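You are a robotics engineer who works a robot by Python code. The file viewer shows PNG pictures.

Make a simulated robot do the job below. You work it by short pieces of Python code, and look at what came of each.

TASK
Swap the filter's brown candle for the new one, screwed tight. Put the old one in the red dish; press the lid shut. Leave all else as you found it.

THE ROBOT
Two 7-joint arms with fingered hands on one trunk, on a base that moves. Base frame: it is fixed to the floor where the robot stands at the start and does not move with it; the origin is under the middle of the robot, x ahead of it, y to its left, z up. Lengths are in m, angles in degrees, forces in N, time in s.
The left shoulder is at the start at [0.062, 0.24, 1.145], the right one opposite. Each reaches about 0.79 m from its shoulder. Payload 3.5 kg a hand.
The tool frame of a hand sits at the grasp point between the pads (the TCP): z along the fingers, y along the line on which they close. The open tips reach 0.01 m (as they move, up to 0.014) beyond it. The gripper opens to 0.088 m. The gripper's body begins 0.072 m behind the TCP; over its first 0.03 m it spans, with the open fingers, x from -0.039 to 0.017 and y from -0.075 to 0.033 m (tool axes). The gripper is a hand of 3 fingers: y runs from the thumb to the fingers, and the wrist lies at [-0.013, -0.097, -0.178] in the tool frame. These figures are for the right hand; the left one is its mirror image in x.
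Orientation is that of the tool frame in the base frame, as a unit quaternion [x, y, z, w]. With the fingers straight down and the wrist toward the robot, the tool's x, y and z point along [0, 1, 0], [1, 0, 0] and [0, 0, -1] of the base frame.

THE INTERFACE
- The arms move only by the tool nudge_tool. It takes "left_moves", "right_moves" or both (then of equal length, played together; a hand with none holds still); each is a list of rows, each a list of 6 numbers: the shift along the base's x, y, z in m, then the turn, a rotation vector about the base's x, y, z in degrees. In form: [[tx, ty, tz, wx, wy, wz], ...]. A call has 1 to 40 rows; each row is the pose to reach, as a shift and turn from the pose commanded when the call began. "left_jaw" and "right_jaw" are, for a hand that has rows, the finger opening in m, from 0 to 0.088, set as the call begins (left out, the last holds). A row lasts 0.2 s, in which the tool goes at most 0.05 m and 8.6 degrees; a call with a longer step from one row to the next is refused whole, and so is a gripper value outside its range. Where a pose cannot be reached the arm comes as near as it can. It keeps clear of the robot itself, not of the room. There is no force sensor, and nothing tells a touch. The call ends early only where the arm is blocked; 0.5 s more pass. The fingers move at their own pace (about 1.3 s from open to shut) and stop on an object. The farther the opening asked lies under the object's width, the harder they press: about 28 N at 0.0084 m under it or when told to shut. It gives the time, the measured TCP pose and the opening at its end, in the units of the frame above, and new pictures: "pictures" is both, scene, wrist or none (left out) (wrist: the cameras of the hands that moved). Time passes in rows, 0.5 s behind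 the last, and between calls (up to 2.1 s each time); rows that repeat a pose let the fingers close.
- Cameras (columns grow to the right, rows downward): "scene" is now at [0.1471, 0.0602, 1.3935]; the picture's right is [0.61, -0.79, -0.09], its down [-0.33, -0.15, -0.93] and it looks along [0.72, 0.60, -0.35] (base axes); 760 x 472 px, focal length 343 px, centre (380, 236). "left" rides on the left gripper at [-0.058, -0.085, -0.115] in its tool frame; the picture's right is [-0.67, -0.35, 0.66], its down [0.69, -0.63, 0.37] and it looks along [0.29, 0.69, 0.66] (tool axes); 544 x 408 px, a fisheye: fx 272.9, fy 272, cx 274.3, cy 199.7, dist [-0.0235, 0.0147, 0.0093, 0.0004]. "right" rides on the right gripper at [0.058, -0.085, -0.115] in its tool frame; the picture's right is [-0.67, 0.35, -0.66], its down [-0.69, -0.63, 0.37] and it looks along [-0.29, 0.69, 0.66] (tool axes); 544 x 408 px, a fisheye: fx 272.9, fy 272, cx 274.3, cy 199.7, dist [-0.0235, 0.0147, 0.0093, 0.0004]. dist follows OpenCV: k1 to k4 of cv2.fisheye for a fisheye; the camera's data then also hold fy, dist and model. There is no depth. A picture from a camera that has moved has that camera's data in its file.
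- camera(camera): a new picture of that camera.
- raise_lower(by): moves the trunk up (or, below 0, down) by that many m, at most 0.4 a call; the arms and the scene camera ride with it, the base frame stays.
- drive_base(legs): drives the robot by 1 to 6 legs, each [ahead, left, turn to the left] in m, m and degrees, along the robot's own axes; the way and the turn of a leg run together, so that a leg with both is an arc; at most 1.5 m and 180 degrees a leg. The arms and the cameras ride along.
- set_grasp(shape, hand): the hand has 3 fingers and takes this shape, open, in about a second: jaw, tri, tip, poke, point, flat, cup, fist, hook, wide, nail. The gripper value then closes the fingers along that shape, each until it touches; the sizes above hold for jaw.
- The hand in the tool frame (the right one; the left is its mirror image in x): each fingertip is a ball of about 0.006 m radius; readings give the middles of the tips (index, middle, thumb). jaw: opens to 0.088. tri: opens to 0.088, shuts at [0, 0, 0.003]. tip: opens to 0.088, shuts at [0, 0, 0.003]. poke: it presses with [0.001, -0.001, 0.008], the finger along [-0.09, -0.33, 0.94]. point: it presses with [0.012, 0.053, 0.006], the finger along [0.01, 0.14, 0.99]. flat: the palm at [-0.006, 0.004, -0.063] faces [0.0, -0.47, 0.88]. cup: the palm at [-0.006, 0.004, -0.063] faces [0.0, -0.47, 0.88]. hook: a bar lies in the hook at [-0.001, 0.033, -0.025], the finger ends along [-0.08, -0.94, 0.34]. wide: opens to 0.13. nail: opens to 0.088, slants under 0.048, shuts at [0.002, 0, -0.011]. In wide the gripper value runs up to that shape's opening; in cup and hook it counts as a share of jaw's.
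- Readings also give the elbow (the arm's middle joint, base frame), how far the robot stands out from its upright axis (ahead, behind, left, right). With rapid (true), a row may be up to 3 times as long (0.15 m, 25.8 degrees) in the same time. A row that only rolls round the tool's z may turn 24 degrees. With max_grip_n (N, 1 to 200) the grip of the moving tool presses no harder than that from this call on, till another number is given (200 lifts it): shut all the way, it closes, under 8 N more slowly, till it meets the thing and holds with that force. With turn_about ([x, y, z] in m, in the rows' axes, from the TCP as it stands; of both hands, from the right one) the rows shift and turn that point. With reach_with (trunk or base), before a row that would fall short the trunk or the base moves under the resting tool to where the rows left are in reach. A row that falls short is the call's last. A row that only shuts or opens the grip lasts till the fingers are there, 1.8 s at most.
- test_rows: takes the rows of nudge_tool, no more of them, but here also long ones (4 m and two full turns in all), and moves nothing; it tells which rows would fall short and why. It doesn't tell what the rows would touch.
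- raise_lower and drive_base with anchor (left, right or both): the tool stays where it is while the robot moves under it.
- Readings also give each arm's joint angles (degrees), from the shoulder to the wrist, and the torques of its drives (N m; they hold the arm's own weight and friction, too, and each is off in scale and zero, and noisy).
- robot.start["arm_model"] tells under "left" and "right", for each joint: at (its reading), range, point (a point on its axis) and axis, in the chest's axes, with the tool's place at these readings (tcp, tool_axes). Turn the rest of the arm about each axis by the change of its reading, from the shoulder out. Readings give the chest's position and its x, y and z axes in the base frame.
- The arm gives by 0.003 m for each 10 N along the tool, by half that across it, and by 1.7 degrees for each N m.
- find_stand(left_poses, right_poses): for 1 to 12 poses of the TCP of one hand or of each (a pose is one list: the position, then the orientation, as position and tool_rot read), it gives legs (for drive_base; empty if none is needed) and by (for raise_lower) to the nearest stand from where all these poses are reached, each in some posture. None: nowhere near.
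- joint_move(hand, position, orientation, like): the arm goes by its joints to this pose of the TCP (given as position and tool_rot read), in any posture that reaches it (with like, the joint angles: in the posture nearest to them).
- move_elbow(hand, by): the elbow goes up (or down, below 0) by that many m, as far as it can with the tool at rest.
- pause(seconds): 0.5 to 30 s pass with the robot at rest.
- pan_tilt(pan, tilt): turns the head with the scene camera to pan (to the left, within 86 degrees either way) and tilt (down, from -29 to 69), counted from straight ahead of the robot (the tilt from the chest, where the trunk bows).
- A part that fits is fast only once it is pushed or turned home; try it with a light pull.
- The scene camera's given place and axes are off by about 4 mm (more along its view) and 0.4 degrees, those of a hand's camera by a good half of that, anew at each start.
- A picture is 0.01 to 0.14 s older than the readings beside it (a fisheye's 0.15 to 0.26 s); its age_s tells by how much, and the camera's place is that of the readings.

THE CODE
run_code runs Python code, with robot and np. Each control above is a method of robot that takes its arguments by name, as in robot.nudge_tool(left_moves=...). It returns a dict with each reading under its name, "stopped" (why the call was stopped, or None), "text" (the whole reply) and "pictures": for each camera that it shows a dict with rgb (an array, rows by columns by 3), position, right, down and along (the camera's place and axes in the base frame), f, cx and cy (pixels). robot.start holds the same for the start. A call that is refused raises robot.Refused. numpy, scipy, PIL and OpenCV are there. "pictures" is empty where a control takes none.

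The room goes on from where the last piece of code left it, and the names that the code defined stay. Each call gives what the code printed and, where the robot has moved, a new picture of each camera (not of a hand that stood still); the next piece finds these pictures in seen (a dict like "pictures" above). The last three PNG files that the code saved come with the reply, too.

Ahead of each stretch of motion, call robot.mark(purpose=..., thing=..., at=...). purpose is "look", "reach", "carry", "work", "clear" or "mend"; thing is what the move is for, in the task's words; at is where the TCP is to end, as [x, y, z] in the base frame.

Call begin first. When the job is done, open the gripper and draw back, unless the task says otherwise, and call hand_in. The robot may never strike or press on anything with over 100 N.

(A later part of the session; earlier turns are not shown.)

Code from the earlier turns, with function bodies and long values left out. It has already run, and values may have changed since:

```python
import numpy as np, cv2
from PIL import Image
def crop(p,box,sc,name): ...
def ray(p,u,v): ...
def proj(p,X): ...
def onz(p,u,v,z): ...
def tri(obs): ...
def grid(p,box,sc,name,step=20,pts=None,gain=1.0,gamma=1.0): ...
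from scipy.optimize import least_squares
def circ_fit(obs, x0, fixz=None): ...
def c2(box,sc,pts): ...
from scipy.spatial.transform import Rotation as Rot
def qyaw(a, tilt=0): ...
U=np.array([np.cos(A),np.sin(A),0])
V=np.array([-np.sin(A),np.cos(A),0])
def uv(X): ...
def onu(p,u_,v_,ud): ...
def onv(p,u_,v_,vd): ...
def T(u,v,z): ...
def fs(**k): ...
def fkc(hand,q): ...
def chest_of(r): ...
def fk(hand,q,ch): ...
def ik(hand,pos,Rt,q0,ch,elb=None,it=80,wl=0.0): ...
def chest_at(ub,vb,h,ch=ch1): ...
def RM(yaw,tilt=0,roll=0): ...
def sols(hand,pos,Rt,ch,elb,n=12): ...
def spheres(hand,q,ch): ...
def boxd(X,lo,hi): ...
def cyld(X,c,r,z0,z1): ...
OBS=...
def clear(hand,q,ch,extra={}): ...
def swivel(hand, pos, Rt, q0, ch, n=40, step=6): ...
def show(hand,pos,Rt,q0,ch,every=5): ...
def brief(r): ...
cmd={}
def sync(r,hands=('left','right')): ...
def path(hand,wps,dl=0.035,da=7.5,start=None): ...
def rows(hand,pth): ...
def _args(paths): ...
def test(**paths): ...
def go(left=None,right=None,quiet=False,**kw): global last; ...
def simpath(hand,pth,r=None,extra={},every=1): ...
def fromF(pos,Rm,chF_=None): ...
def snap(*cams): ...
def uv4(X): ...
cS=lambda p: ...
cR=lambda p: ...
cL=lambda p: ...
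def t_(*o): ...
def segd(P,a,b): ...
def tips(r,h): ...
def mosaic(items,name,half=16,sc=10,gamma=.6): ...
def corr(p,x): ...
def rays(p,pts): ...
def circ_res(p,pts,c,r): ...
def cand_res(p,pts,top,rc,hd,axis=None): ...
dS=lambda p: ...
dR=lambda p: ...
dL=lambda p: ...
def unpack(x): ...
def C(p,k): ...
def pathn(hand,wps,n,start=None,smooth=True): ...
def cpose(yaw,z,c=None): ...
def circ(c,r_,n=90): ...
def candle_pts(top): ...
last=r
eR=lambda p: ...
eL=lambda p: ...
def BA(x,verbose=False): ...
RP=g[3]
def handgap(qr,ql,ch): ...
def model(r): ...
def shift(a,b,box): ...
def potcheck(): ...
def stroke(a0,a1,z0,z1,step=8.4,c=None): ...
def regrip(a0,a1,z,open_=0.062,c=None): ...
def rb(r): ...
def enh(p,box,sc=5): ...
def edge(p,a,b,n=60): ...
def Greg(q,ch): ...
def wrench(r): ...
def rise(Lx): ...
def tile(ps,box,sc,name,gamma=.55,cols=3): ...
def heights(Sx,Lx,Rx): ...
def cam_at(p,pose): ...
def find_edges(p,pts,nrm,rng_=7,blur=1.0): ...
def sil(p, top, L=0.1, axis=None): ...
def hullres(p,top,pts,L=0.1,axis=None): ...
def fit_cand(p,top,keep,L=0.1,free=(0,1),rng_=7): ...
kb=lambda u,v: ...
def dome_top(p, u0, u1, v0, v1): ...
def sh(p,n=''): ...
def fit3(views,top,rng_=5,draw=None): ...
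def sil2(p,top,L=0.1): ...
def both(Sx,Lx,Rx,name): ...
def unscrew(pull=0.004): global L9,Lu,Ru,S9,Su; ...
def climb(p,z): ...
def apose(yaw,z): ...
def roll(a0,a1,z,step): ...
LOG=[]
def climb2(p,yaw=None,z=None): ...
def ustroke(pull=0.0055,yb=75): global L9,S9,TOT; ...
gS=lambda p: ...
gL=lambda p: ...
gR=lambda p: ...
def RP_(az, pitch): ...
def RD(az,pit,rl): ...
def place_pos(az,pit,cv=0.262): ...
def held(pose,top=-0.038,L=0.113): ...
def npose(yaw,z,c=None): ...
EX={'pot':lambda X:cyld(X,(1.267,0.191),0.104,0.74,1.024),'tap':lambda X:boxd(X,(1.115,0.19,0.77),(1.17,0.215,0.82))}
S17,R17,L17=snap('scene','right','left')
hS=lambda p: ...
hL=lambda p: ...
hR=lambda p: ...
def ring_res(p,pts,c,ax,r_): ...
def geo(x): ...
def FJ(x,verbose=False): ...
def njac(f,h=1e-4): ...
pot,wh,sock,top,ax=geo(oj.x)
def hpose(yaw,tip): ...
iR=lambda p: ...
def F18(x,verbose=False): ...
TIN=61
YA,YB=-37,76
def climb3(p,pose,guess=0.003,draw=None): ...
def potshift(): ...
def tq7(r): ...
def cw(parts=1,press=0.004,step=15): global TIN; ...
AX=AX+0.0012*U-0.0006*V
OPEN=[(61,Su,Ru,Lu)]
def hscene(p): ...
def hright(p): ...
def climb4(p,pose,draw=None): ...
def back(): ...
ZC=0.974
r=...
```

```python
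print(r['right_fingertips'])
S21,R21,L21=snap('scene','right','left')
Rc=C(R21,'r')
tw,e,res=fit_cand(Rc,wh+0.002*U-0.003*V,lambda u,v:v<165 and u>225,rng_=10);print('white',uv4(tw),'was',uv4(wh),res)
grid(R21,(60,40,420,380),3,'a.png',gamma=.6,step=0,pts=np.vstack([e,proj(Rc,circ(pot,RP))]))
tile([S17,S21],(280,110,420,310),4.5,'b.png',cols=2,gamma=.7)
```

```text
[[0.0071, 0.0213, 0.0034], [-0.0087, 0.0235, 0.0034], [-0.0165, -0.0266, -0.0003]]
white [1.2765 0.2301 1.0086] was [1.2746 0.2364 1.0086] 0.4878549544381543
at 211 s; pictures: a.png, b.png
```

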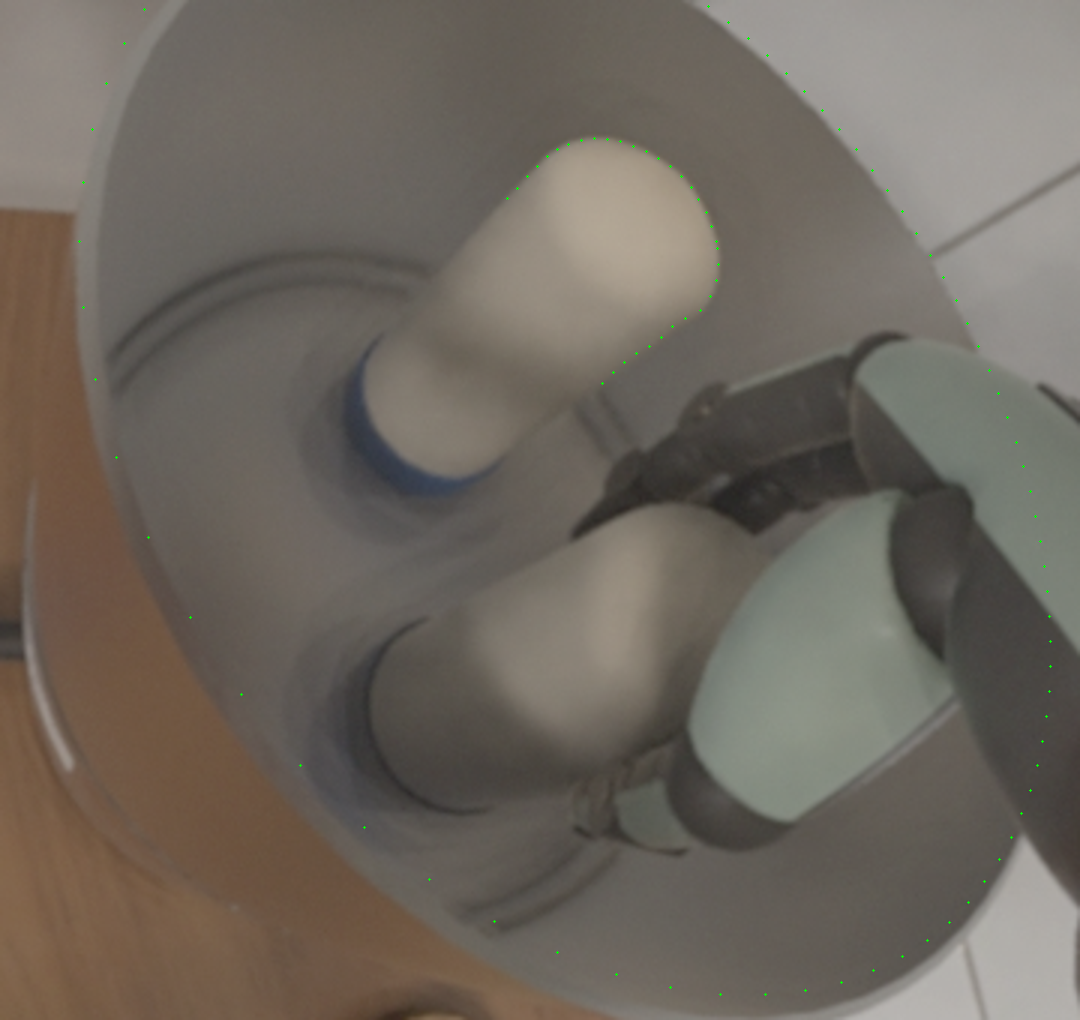

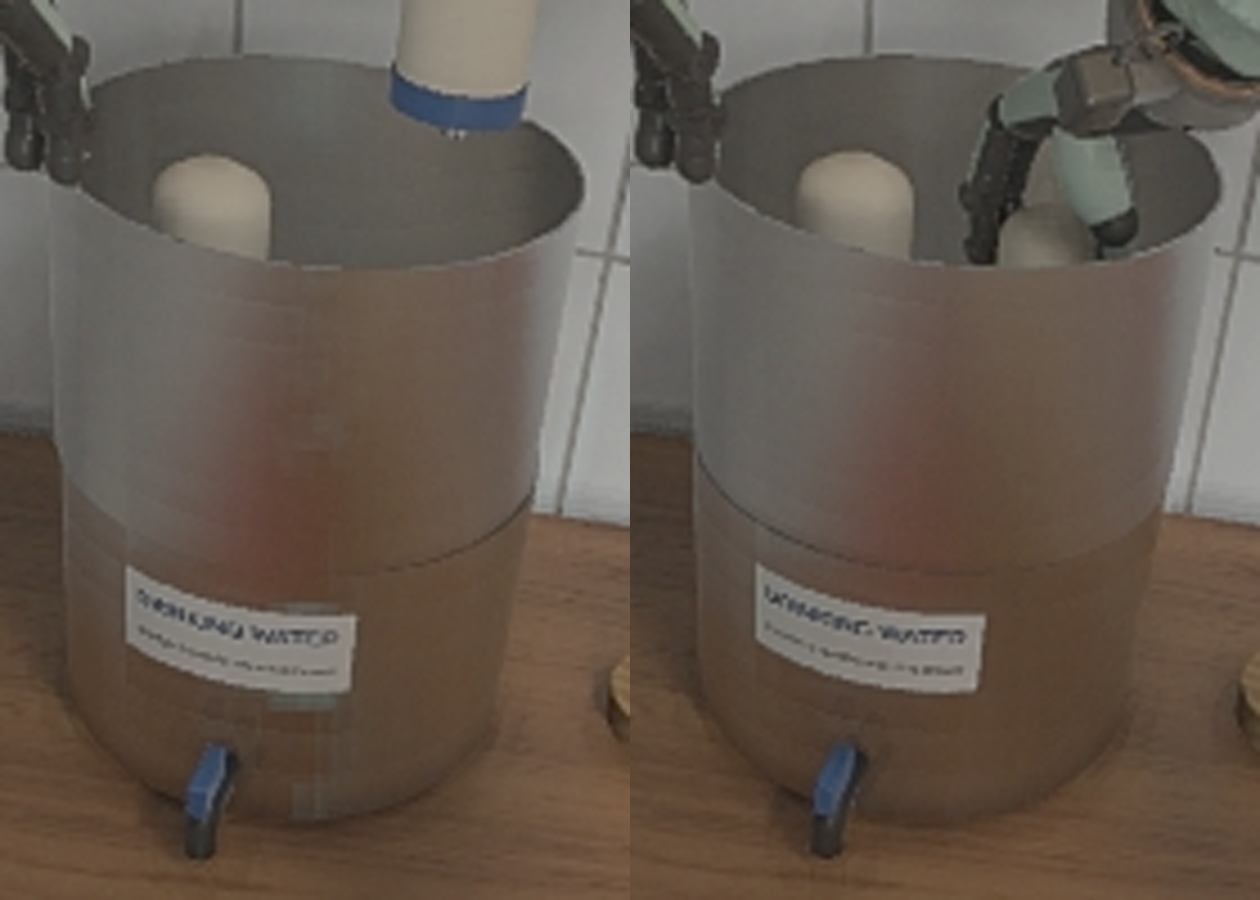

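```python
Rm=cmd['right'][1];ya=np.degrees(np.arctan2(Rm[:,1]@V,Rm[:,1]@U));z=cmd['right'][0][2]
r=go(right=[apose(ya-4,z-0.001),apose(ya-8,z-0.002),apose(ya-12,z-0.002),apose(ya-12,z-0.002)],quiet=True);rb(r);wrench(r);print(r['right_fingertips'],potshift())
S22,R22,L22=snap('scene','right','left')
Rc=C(R22,'r')
tw,e,res=fit_cand(Rc,T(1.2765,0.2301,1.0086),lambda u,v:v<165 and u>205,rng_=10);print('white',uv4(tw),res)
grid(R22,(60,40,420,380),3,'a.png',gamma=.6,step=0,pts=np.vstack([e]))
tile([S21,S22],(280,110,420,310),4.5,'b.png',cols=2,gamma=.7)
```

```text
t 211.9 None [1.2603 0.1476 0.9674] err [-0.0031 -0.0013  0.0024] yaw 27.4 open 0.0294 tq [9.6, -1.84, 4.04, 0.6, 1.04, -0.05, 0.48] el [ 0.985 -0.122  1.135]
  hand exerts F(u,v,z) [ -3.    6.6 -13.7] M [-0.44  0.11 -0.81] dt [-7.3  -5.79 -3.45  3.13  1.38 -0.25  0.55]
[[0.0091, 0.0217, 0.0032], [-0.0099, 0.0203, 0.0026], [-0.0073, -0.0267, 0.0017]] [-0.2  0.6 -1.6  1.2]
white [1.2821 0.2298 1.0086] 0.5236556976954329
at 212 s; pictures: scene, right, a.png, b.png
```

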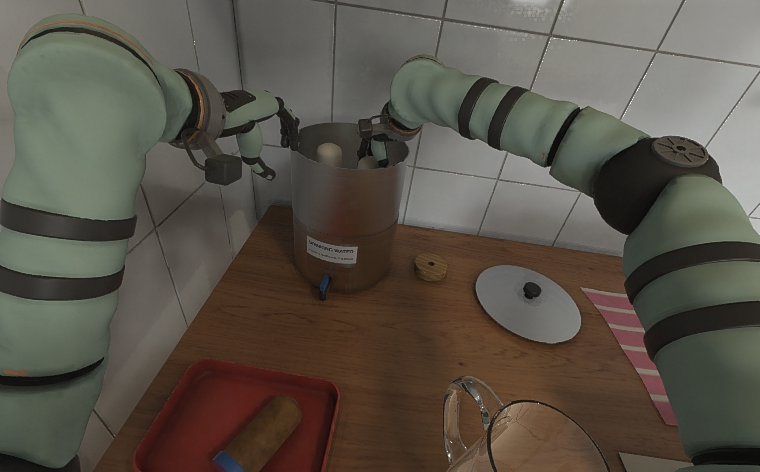

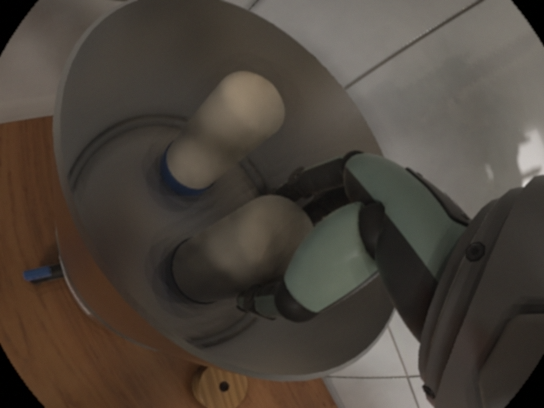

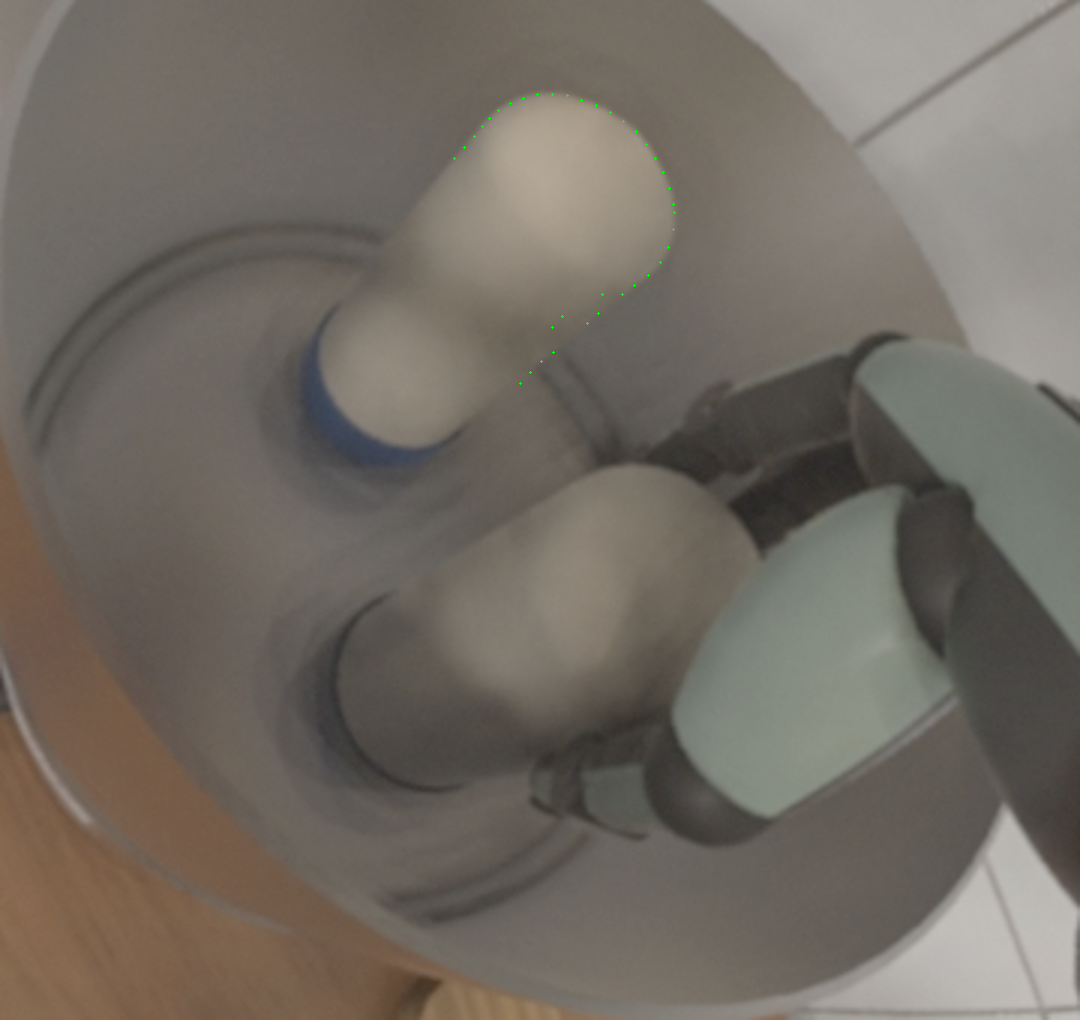

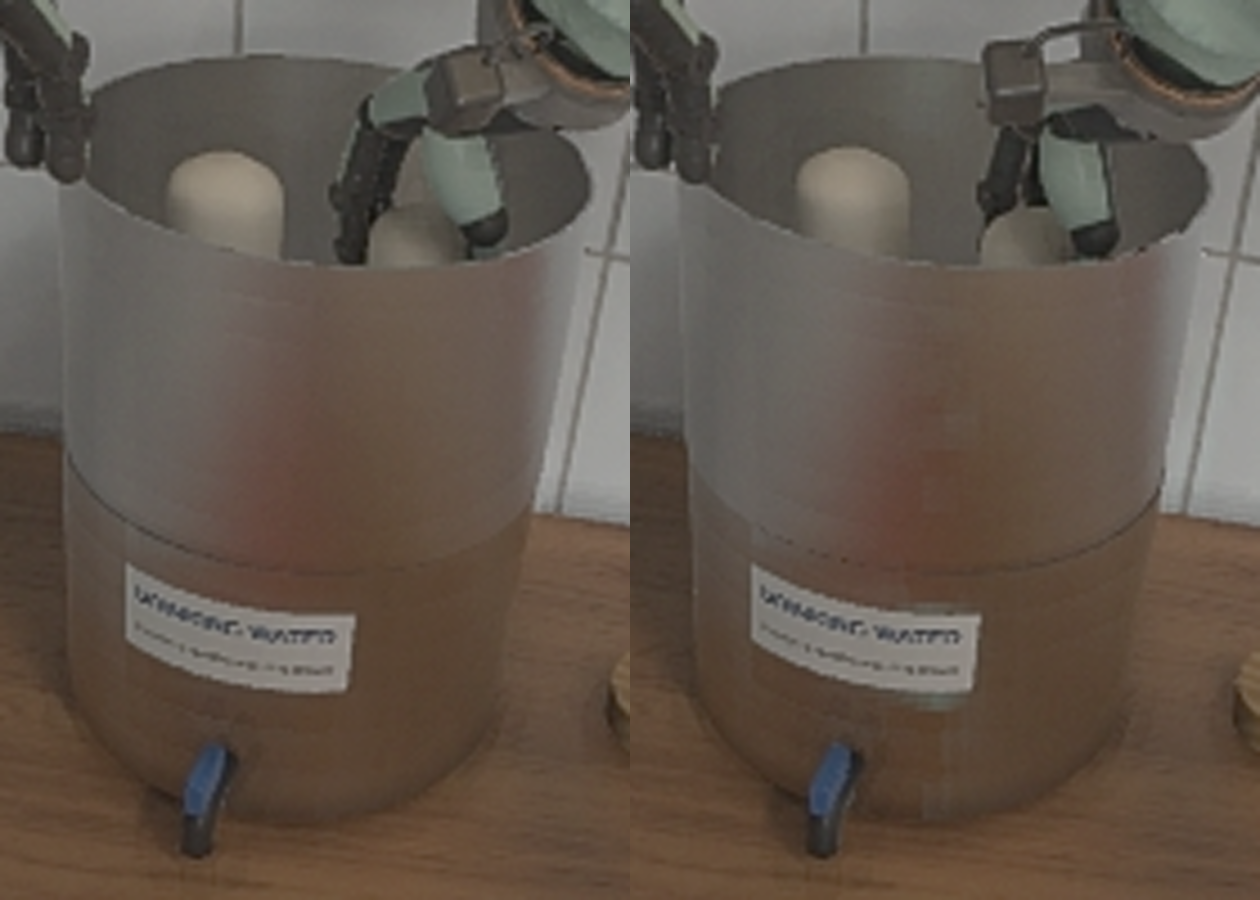

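```python
import inspect
print(cmd['right'], uv(cmd['right'][0]))
print(AX)
```

```text
(array([1.18827099, 0.45427176, 0.965     ]), array([[-0.64990122,  0.76001869,  0.        ],
       [ 0.76001869,  0.64990122,  0.        ],
       [ 0.        ,  0.        , -1.        ]])) [1.263 0.149 0.965]
[1.18827099 0.45427176 1.008     ]
at 212 s; pictures: none, as the robot has not moved
```

```python
S,Rr,Ll=snap('scene','right','left')
brief(last);wrench(last)
Image.fromarray(S['rgb']).resize((1520,944),Image.BICUBIC).save('a.png')
Image.fromarray(Rr['rgb']).resize((1088,816),Image.BICUBIC).save('b.png')
Image.fromarray(Ll['rgb']).resize((1088,816),Image.BICUBIC).save('c.png')
print(uv(AX), AX)
```

```text
t 211.9 stopped None
left uv [1.0762 0.2533 1.0657] yaw -19.9 z [ 0.472 -0.158 -0.867] open 0.0358 q [86.7, -1.8, -2.5, 85.2, 57.6, -98.3, 26.5] el [0.742 0.353 0.945] tq [14.04, 2.12, 1.43, 3.7, 0.12, 0.46, -0.01]
    clear {'wallL': (0.037, 'el')}
right uv [1.2603 0.1476 0.9674] yaw 27.4 z [ 0.003 -0.002 -1.   ] open 0.0294 q [114.6, 63.7, -91.3, 64.2, 108.9, -68.2, 49.7] el [ 0.985 -0.122  1.135] tq [9.6, -1.84, 4.04, 0.6, 1.04, -0.05, 0.48]
    clear {'jug': (0.037, 'sh')}
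base [0.477 0.039 0.   ] 29.8 chest [0.4945, 0.197, 1.0389] [0.784, 0.261, 0.313, 0.467]
  hand exerts F(u,v,z) [ -3.    6.6 -13.7] M [-0.44  0.11 -0.81] dt [-7.3  -5.79 -3.45  3.13  1.38 -0.25  0.55]
[1.263 0.149 1.008] [1.18827099 0.45427176 1.008     ]
at 212 s; pictures: a.png, b.png, c.png
```

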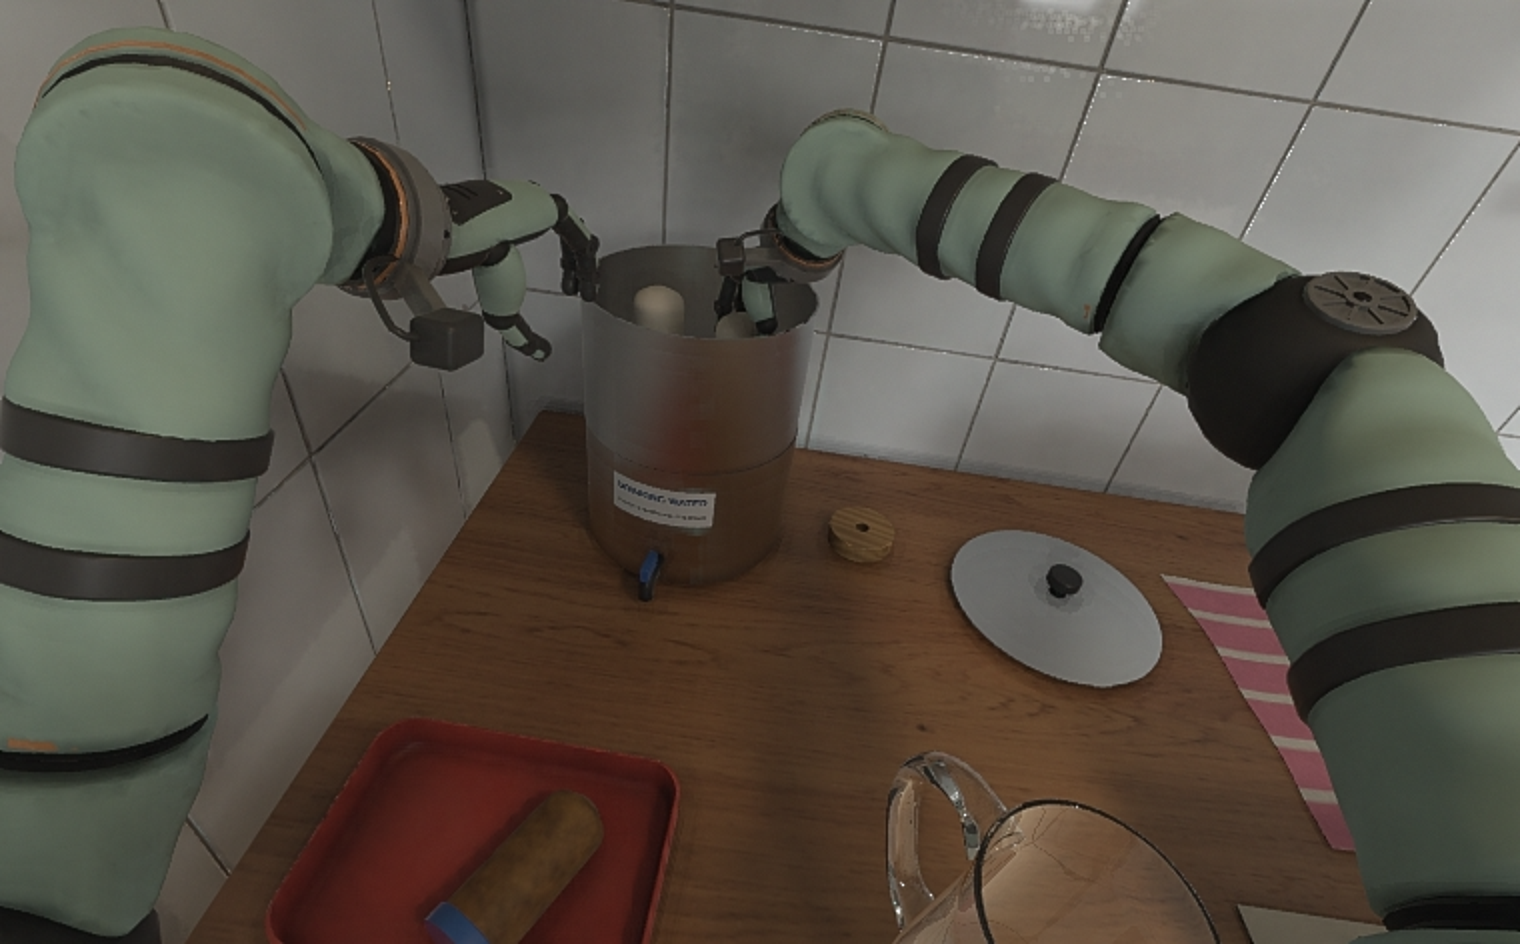

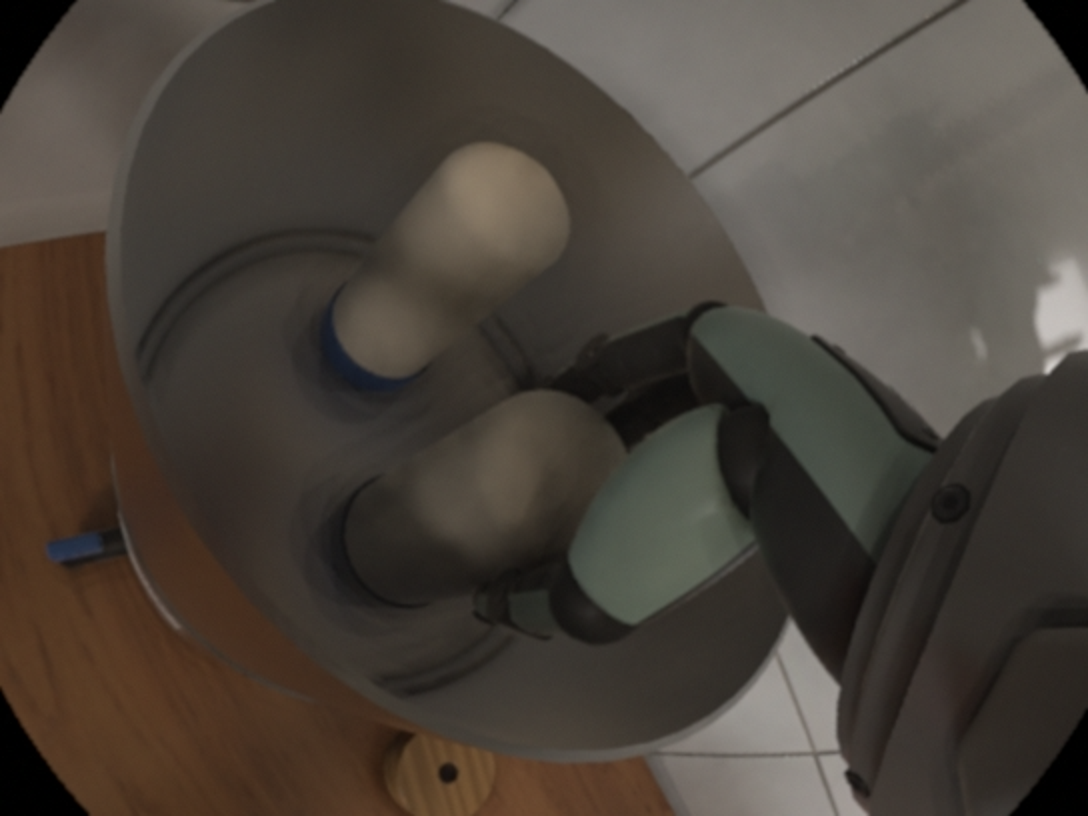

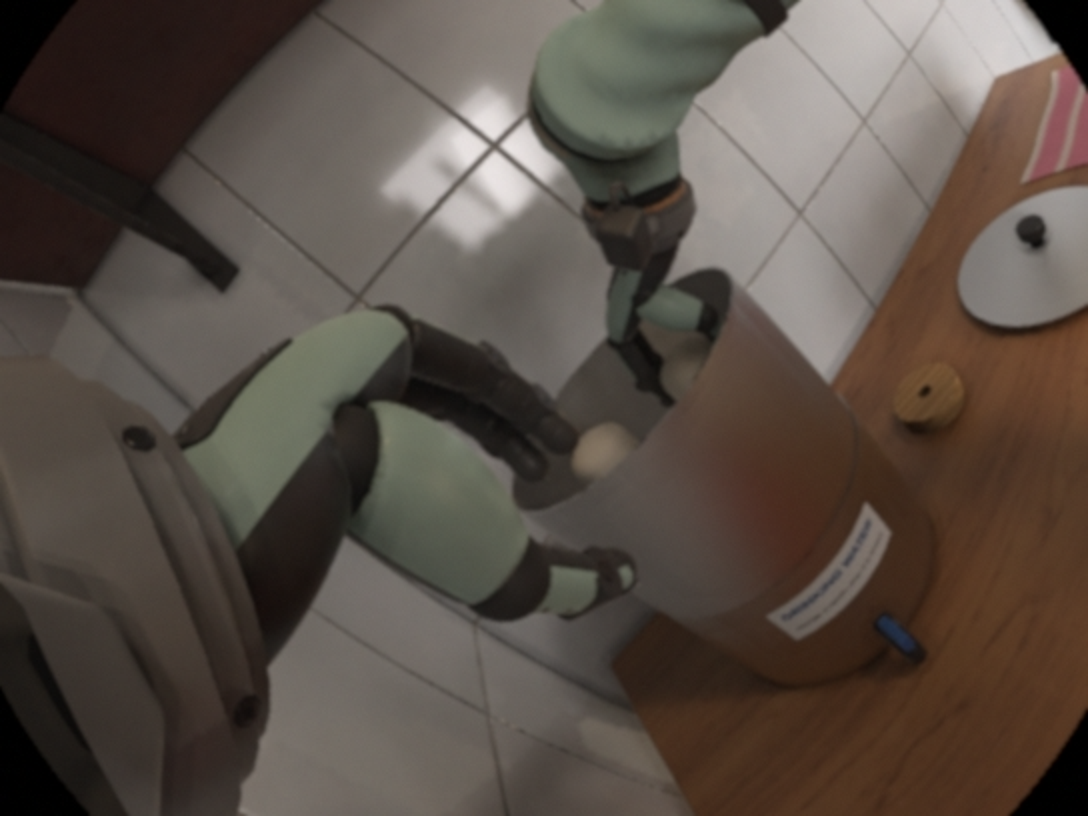

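```python
rows=[]
for k,v in list(globals().items()):
    if isinstance(v,dict) and 'clock' in v and 'right_joint torques' in v:
        Rm=Rot.from_quat(v['right_tool_rot']).as_matrix()
        rows.append((v['clock'],k,uv(v['right_position']),round(np.degrees(np.arctan2(Rm[:,1]@V,Rm[:,1]@U)),1),v['right_opening'],v['right_joint torques'][-1]))
for r_ in sorted(rows,key=lambda x:x[0]): print(r_)
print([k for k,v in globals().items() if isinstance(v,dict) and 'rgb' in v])
print(len(OPEN),[o[0] for o in OPEN],len(LOG),[l[0] for l in LOG])
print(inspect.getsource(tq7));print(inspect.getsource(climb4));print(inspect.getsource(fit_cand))
```

```text
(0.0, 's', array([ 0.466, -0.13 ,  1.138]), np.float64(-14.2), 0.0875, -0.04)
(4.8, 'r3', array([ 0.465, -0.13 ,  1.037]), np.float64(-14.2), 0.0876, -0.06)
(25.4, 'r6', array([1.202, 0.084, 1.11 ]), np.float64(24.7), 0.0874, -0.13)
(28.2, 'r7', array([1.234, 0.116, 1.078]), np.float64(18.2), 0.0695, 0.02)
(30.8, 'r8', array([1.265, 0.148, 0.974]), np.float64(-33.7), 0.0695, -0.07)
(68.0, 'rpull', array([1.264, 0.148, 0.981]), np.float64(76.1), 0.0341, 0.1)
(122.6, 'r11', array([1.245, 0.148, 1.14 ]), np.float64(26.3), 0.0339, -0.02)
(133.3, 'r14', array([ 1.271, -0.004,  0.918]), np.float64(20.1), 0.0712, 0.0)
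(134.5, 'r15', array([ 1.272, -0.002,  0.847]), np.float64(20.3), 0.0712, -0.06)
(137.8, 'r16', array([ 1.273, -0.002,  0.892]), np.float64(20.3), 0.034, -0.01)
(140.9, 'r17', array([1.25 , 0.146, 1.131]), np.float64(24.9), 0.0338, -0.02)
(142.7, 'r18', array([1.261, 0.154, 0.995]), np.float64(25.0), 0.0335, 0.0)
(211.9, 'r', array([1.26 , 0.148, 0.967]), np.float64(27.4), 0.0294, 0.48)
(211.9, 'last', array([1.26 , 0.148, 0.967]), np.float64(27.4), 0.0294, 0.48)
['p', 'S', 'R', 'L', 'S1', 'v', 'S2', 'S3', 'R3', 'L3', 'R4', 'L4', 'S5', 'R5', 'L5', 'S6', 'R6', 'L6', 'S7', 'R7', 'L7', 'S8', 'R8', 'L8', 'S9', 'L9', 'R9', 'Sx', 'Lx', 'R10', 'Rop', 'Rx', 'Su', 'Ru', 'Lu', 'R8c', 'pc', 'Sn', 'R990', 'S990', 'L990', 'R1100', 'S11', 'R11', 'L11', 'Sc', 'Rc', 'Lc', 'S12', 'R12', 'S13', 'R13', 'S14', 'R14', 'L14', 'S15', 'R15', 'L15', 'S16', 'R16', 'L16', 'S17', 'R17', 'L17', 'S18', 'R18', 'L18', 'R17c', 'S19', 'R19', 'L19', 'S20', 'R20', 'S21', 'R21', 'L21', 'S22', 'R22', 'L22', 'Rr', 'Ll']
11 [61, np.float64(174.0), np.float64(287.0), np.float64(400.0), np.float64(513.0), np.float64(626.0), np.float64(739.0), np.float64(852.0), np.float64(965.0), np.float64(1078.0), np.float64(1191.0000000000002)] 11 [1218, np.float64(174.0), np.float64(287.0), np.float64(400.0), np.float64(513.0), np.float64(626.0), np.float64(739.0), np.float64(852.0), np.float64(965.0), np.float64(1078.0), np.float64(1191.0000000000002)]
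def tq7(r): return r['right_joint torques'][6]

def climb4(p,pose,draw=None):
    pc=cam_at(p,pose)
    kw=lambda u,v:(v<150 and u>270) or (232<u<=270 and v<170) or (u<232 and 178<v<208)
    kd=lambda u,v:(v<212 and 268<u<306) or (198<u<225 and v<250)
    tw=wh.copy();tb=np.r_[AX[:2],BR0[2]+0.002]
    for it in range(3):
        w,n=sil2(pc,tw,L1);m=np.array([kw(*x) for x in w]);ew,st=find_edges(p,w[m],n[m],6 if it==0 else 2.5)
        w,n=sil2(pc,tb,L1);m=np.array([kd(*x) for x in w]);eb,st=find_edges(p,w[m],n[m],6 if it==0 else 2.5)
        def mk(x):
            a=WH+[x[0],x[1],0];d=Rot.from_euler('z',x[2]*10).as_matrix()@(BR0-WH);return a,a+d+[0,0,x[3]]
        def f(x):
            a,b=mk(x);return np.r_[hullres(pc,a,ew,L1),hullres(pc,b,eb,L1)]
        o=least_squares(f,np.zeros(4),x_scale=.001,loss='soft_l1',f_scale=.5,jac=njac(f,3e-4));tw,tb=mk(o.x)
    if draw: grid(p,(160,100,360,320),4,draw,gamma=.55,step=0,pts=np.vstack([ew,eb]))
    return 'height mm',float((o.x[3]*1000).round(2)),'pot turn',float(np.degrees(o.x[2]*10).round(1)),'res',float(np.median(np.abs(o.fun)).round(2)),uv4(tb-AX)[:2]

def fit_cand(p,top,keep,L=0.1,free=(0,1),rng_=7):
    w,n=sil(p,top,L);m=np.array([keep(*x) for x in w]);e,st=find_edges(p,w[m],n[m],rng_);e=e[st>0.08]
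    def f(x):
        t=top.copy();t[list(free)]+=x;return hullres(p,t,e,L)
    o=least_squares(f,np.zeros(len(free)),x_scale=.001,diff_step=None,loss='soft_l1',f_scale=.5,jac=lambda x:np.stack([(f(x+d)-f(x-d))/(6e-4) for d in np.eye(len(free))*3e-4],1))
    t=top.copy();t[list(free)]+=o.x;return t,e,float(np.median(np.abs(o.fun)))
at 212 s; pictures: none, as the robot has not moved
```

```python
print(EX)
grid(S,(465,255,595,355),8,'a.png',step=10,gamma=.8)
grid(Ll,(470,85,544,175),9,'b.png',step=10,gamma=.8)
```

```text
{'pot': <function <lambda> at 0x7fd544739800>, 'tap': <function <lambda> at 0x7fd544739ee0>}
at 212 s; pictures: a.png, b.png
```

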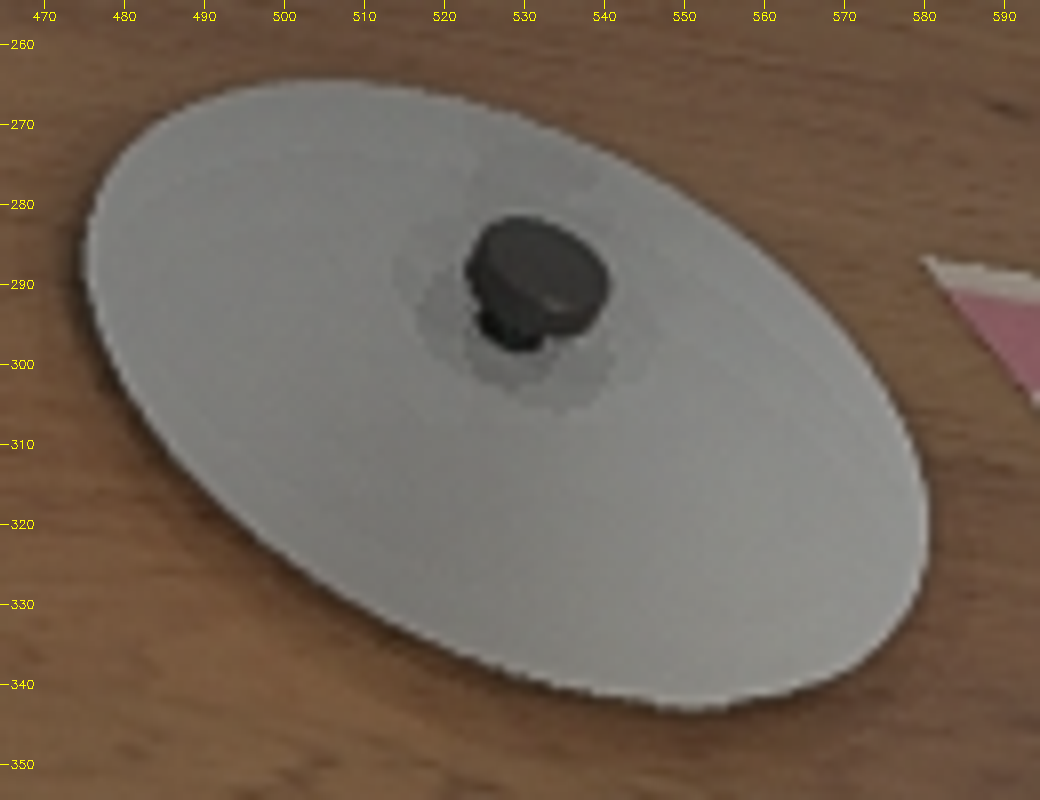

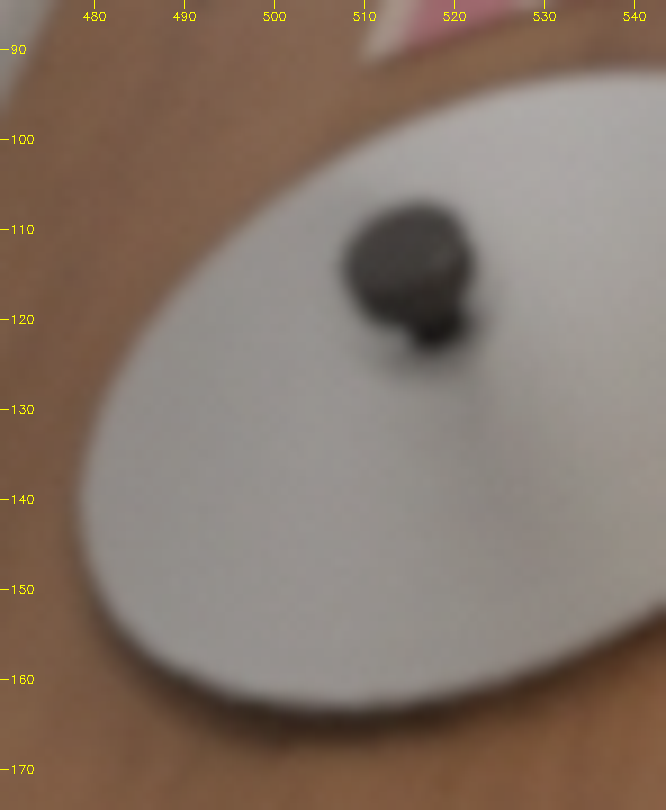

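```python
Sc_,Lc_=C(S,'s'),C(Ll,'l')
def circ_edges(p,c,r_,rng_=4,n=120,keep=None,minst=0.25):
    q=proj(p,circ(c,r_,n));tg=np.roll(q,-1,0)-np.roll(q,1,0);nr=np.stack([tg[:,1],-tg[:,0]],1);nr/=np.linalg.norm(nr,axis=1)[:,None]
    H,W=p['rgb'].shape[:2];m=(q[:,0]>6)&(q[:,0]<W-6)&(q[:,1]>6)&(q[:,1]<H-6)
    if keep: m&=np.array([bool(keep(*x)) for x in q])
    e,st=find_edges(p,q[m],nr[m],rng_);return e[st>minst]
x=np.r_[T(1.214,-0.2075,0.762),0.108]
for it in range(2):
    es=circ_edges(Sc_,x[:3],x[3]);el=circ_edges(Lc_,x[:3],x[3])
    f=lambda x:np.r_[circ_res(Sc_,es,x[:3],x[3]),circ_res(Lc_,el,x[:3],x[3])]
    o=least_squares(f,x,x_scale=.001,loss='soft_l1',f_scale=.5,jac=njac(f,3e-4));x=o.x
print('lid edge',uv4(x[:3]),x[3],np.median(np.abs(o.fun)),len(es),len(el));LID0=x.copy()
print('knob top',[uv4(tri([(Sc_,532.2,287.4),(Lc_,514.6,111.8)])[0])],tri([(Sc_,532.2,287.4),(Lc_,514.6,111.8)])[1])
print('neck foot',[uv4(tri([(Sc_,528.3,295.3),(Lc_,518.0,120.5)])[0])])
cx_=x[:3].copy()
def kn(z,r_): return circ([cx_[0],cx_[1],z],r_,40)
P=np.vstack([kn(0.796,0.016),kn(0.786,0.016),kn(0.770,0.008)])
grid(Sc_,(510,270,555,310),20,'a.png',step=5,gamma=.6,pts=proj(Sc_,P))
grid(Lc_,(500,100,535,130),25,'b.png',step=5,gamma=.6,pts=proj(Lc_,P))
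print(list(OBS.keys()))
```

```text
lid edge [ 1.2168 -0.2096  0.7594] 0.10799479127270116 0.09773793036516794 120 77
knob top [array([ 1.212 , -0.2057,  0.7974])] [0.0005, 0.0005]
neck foot [array([ 1.2159, -0.2089,  0.7716])]
['wallL', 'wallB', 'table', 'jug', 'card', 'shelf', 'brk', 'switch']
at 212 s; pictures: a.png, b.png
```

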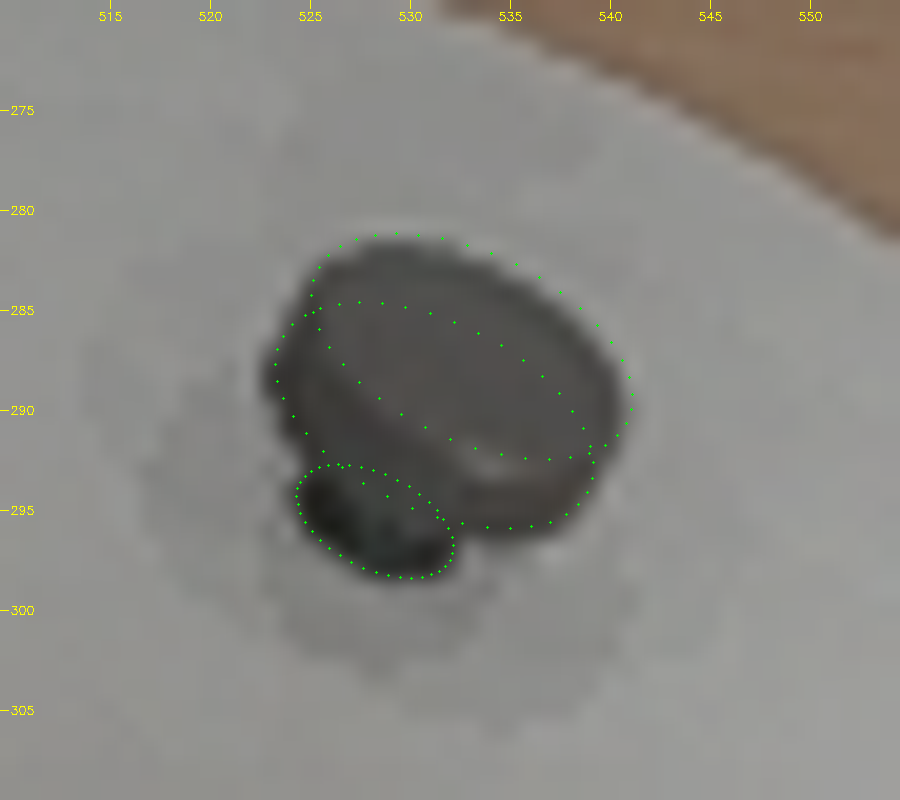

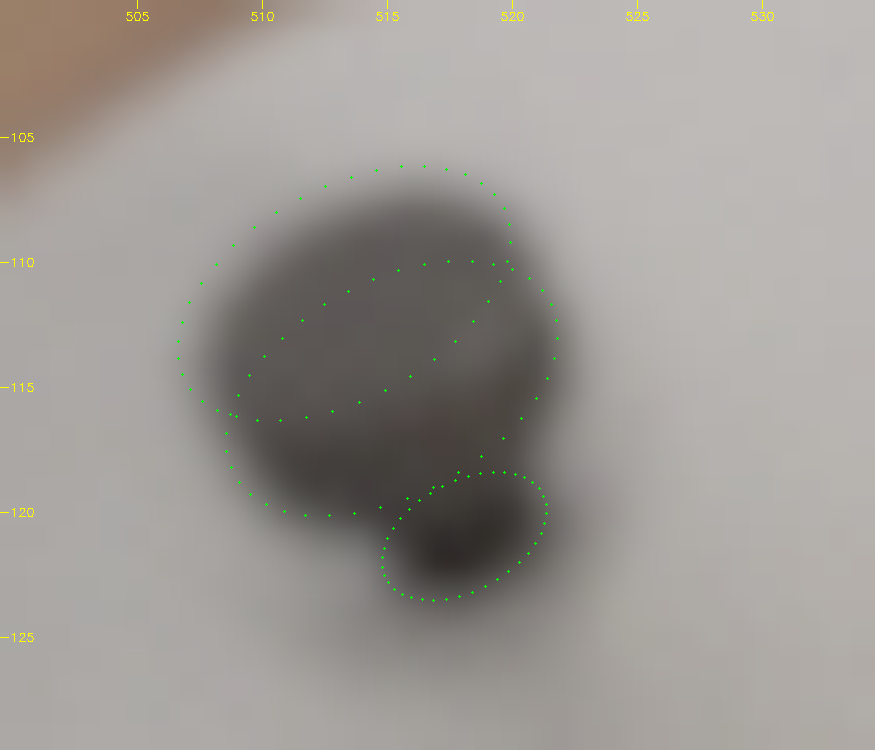

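```python
LU,LV=1.2165,-0.2092
def plan(yg):
    up=[(T(1.259,0.149,0.974),RM(27))]*3
    p1=up+path('right',[(T(1.258,0.147,1.05),RM(27),0.03),(T(1.25,0.10,1.075),RM(22)),(T(1.235,0.0,1.05),RM(0.5*(22+yg))),(T(1.22,-0.15,0.94),RM(yg)),(T(LU,LV,0.86),RM(yg))],dl=0.042,start=up[-1])
    p2=path('right',[(T(LU,LV,0.787),RM(yg))],dl=0.025,start=p1[-1])
    p3=path('right',[(T(LU,LV,0.84),RM(yg),0.03),(T(1.225,-0.15,1.0),RM(0.7*yg+0.3*27)),(T(1.235,-0.07,1.085),RM(0.3*yg+.7*27)),(T(1.268,0.19,1.085),RM(27)),(T(1.268,0.19,1.04),RM(27))],dl=0.04,start=p2[-1])
    return p1,p2,p3
for yg in (0,-25):
    p1,p2,p3=plan(yg);print('yaw',yg,len(p1),len(p2),len(p3));simpath('right',p1+p2+p3,extra=EX,every=3)
```

```text
yaw 0 19 3 19
0 [115.  63. -91.  63. 109. -69.  50.] 0.0 el [ 0.985 -0.118  1.135] {'jug': (0.037, 'sh'), 'pot': (-0.02, 'kn')}
3 [117.  62. -91.  61. 112. -72.  49.] 0.0 el [ 0.983 -0.115  1.144] {'jug': (0.038, 'sh'), 'pot': (-0.01, 'ft')}
6 [123.  64. -90.  58. 117. -82.  50.] 0.0 el [ 0.973 -0.124  1.17 ] {'jug': (0.04, 'sh'), 'pot': (0.028, 'ft')}
9 [126.  80. -94.  75. 113. -84.  62.] 0.0 el [ 0.953 -0.203  1.173] {'jug': (0.04, 'sh'), 'pot': (0.045, 'ft')}
12 [122.  95. -97.  89. 106. -79.  68.] 0.0 el [ 0.922 -0.275  1.152] {'jug': (0.039, 'sh'), 'card': (0.063, 'up')}
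15 [ 115.  107. -101.   96.   98.  -68.   67.] 0.0 el [ 0.885 -0.323  1.133] {'jug': (0.037, 'sh'), 'card': (0.053, 'el')}
18 [ 106.  110. -108.   95.   91.  -49.   60.] 0.0 el [ 0.871 -0.338  1.123] {'jug': (0.035, 'sh'), 'card': (0.044, 'fo')}
21 [  99.  105. -114.   93.   78.  -35.   68.] 0.0 el [ 0.894 -0.323  1.112] {'table': (0.032, 'ft'), 'jug': (0.033, 'sh'), 'card': (0.032, 'el')}
24 [ 108.  110. -108.   95.   92.  -51.   58.] 0.0 el [ 0.873 -0.336  1.124] {'jug': (0.035, 'sh'), 'card': (0.046, 'el')}
27 [ 117.  108. -100.   92.  105.  -69.   53.] 0.0 el [ 0.879 -0.328  1.135] {'jug': (0.038, 'sh'), 'card': (0.056, 'el')}
30 [125.  98. -93.  81. 116. -83.  49.] 0.0 el [ 0.911 -0.287  1.157] {'jug': (0.04, 'sh'), 'card': (0.066, 'up')}
33 [127.  83. -92.  70. 119. -85.  49.] 0.0 el [ 0.947 -0.216  1.176] {'jug': (0.041, 'sh')}
36 [126.  63. -91.  53. 120. -84.  47.] 0.0 el [ 0.969 -0.117  1.179] {'jug': (0.04, 'sh'), 'pot': (0.051, 'ft')}
39 [123.  47. -90.  34. 121. -81.  40.] 0.0 el [ 0.968 -0.033  1.161] {'jug': (0.04, 'sh'), 'pot': (0.028, 'ft')}
40 [121.  50. -91.  40. 119. -78.  42.] 0.0 el [ 0.974 -0.047  1.154] {'jug': (0.039, 'sh'), 'pot': (0.006, 'ft')}
yaw -25 20 3 19
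0 [115.  63. -91.  63. 109. -69.  50.] 0.0 el [ 0.985 -0.118  1.135] {'jug': (0.037, 'sh'), 'pot': (-0.02, 'kn')}
3 [117.  62. -91.  61. 112. -72.  49.] 0.0 el [ 0.983 -0.115  1.144] {'jug': (0.038, 'sh'), 'pot': (-0.01, 'ft')}
6 [123.  64. -90.  58. 117. -82.  50.] 0.0 el [ 0.973 -0.124  1.17 ] {'jug': (0.04, 'sh'), 'pot': (0.028, 'ft')}
9 [127.  76. -95.  73. 113. -86.  69.] 0.0 el [ 0.957 -0.184  1.179] {'jug': (0.041, 'sh'), 'pot': (0.039, 'ft')}
12 [ 128.   87. -101.   85.  107.  -90.   87.] 0.0 el [ 0.938 -0.239  1.171] {'jug': (0.041, 'sh')}
15 [ 124.   98. -106.   94.   99.  -88.   99.] 0.0 el [ 0.913 -0.289  1.148] {'jug': (0.04, 'sh'), 'card': (0.06, 'up')}
18 [ 115.  105. -111.   97.   89.  -75.  100.] 0.0 el [ 0.893 -0.318  1.13 ] {'jug': (0.037, 'sh'), 'card': (0.05, 'el')}
21 [ 107.  102. -117.   95.   78.  -60.  103.] 0.0 el [ 0.904 -0.312  1.118] {'table': (0.056, 'ft'), 'jug': (0.035, 'sh'), 'card': (0.039, 'el')}
24 [ 111.  104. -115.   96.   82.  -65.  100.] 0.0 el [ 0.895 -0.319  1.123] {'jug': (0.036, 'sh'), 'card': (0.043, 'el')}
27 [ 120.  106. -108.   95.   95.  -77.   86.] 0.0 el [ 0.888 -0.32   1.135] {'jug': (0.039, 'sh'), 'card': (0.055, 'el')}
30 [ 128.  101. -101.   88.  107.  -86.   71.] 0.0 el [ 0.902 -0.298  1.154] {'jug': (0.041, 'sh'), 'card': (0.066, 'up')}
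33 [131.  87. -97.  75. 117. -87.  56.] 0.0 el [ 0.933 -0.239  1.179] {'jug': (0.042, 'sh')}
36 [128.  70. -95.  61. 119. -83.  52.] 0.0 el [ 0.962 -0.152  1.186] {'jug': (0.041, 'sh'), 'pot': (0.051, 'ft')}
39 [125.  43. -90.  24. 124. -85.  36.] 0.0 el [ 0.959 -0.011  1.167] {'jug': (0.04, 'sh'), 'pot': (0.051, 'ft')}
41 [122.  50. -93.  40. 120. -77.  42.] 0.0 el [ 0.973 -0.046  1.156] {'jug': (0.039, 'sh'), 'pot': (0.006, 'ft')}
at 212 s; pictures: none, as the robot has not moved
```

```python
top=T(1.256,0.145,1.06)
robot.mark(purpose='clear',thing='new candle',at=[float(a) for a in top])
st=(T(1.260,0.149,0.970),RM(27))
pth=[st,(T(1.259,0.149,0.973),RM(27)),(T(1.259,0.149,0.976),RM(27))]
pth+=path('right',[(T(1.258,0.148,1.02),RM(27),0.025),(top,RM(26),0.04)],start=pth[-1])
test(right=pth)
r23=go(right=pth,right_jaw=0.062)
S23,R23,L23=snap('scene','right','left')
print(potshift())
```

```text
Traceback (most recent call last):
  File "code102", line 7, in <module>
    test(right=pth)
    ~~~~^^^^^^^^^^^
  File "code21", line 25, in test
    t=robot.test_rows(**_args(paths));print('TEST',{h:len(p) for h,p in paths.items()},' | '.join(l for l in t['text'].split('\n') if 'fingertips' not in l));return t
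                        ~~~~~^^^^^^^
  File "code21", line 23, in _args
    return {h+'_moves':rows(h,p+[p[-1]]*(n-len(p))) for h,p in paths.items()}
                       ~~~~^^^^^^^^^^^^^^^^^^^^^^^^
TypeError: 'list' object is not callable
at 212 s; pictures: none, as the robot has not moved
```

```python
import linecache,re
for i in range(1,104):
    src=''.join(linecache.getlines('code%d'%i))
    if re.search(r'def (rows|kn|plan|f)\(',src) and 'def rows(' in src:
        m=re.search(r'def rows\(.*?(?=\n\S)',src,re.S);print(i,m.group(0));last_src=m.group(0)
exec(last_src)
print(rows('right',[cmd['right']]))
# names that I reassigned in this context
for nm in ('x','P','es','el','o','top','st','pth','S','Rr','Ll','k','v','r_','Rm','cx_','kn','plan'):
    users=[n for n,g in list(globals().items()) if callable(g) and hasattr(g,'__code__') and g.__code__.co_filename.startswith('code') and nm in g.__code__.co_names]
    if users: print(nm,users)
```

```text
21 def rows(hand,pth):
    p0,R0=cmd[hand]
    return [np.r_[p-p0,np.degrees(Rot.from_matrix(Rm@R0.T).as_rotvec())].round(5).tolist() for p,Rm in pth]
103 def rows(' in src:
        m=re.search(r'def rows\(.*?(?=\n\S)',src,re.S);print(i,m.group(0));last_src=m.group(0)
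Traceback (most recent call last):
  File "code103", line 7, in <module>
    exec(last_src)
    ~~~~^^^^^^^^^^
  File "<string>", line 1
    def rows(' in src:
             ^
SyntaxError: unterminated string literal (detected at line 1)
at 212 s; pictures: none, as the robot has not moved
```

```python
def rows(hand,pth):
    p0,R0=cmd[hand]
    return [np.r_[p-p0,np.degrees(Rot.from_matrix(Rm@R0.T).as_rotvec())].round(5).tolist() for p,Rm in pth]
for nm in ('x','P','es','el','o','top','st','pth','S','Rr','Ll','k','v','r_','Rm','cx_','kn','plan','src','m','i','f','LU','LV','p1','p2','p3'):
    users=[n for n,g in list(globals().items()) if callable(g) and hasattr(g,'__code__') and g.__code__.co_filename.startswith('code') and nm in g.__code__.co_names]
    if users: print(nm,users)
print(np.array(rows('right',pth)).round(4))
test(right=pth);
```

```text
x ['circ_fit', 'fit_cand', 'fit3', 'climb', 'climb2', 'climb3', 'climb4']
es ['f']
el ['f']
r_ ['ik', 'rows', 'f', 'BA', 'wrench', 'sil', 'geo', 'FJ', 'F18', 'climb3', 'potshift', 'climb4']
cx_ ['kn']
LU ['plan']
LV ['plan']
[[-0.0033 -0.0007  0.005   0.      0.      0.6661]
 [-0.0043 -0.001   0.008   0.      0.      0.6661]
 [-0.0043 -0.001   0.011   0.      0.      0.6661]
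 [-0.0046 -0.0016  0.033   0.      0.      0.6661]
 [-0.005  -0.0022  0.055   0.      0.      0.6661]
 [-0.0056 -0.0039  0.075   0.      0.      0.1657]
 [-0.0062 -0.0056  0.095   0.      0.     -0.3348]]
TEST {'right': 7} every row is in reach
at 212 s; pictures: scene
```

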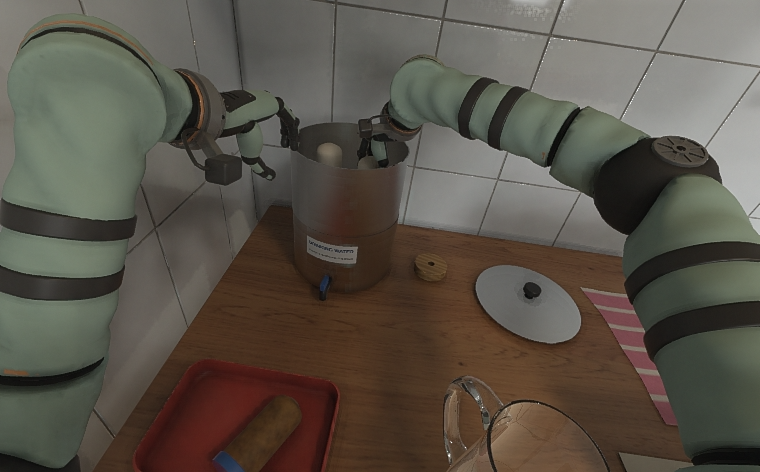

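```python
robot.mark(purpose='clear',thing='new candle',at=[float(a) for a in top])
r23=go(right=pth,right_jaw=0.062)
S23,R23,L23=snap('scene','right','left')
print(potshift())
```

```text
t 214.6 stopped None
left uv [1.0772 0.2543 1.066 ] yaw -19.8 z [ 0.474 -0.159 -0.866] open 0.0358 q [87.0, -1.8, -2.4, 85.6, 57.8, -98.8, 26.9] el [0.744 0.351 0.945] tq [14.13, 1.54, 1.22, 3.36, 0.11, 0.53, 0.02]
    clear {'wallL': (0.036, 'el')}
right uv [1.2544 0.1445 1.0593] yaw 26.4 z [-0.001 -0.002 -1.   ] open 0.0614 q [123.7, 62.5, -89.7, 57.0, 117.2, -81.3, 49.2] el [ 0.973 -0.11   1.172] tq [15.81, 2.52, 7.42, -2.8, -0.25, -0.05, -0.07]
    clear {'jug': (0.037, 'sh')}
base [0.477 0.039 0.   ] 29.8 chest [0.4975, 0.1985, 1.0385] [0.786, 0.26, 0.313, 0.448]
[ 0.4  0.1 -1.2  1. ]
at 215 s; pictures: scene, right
```

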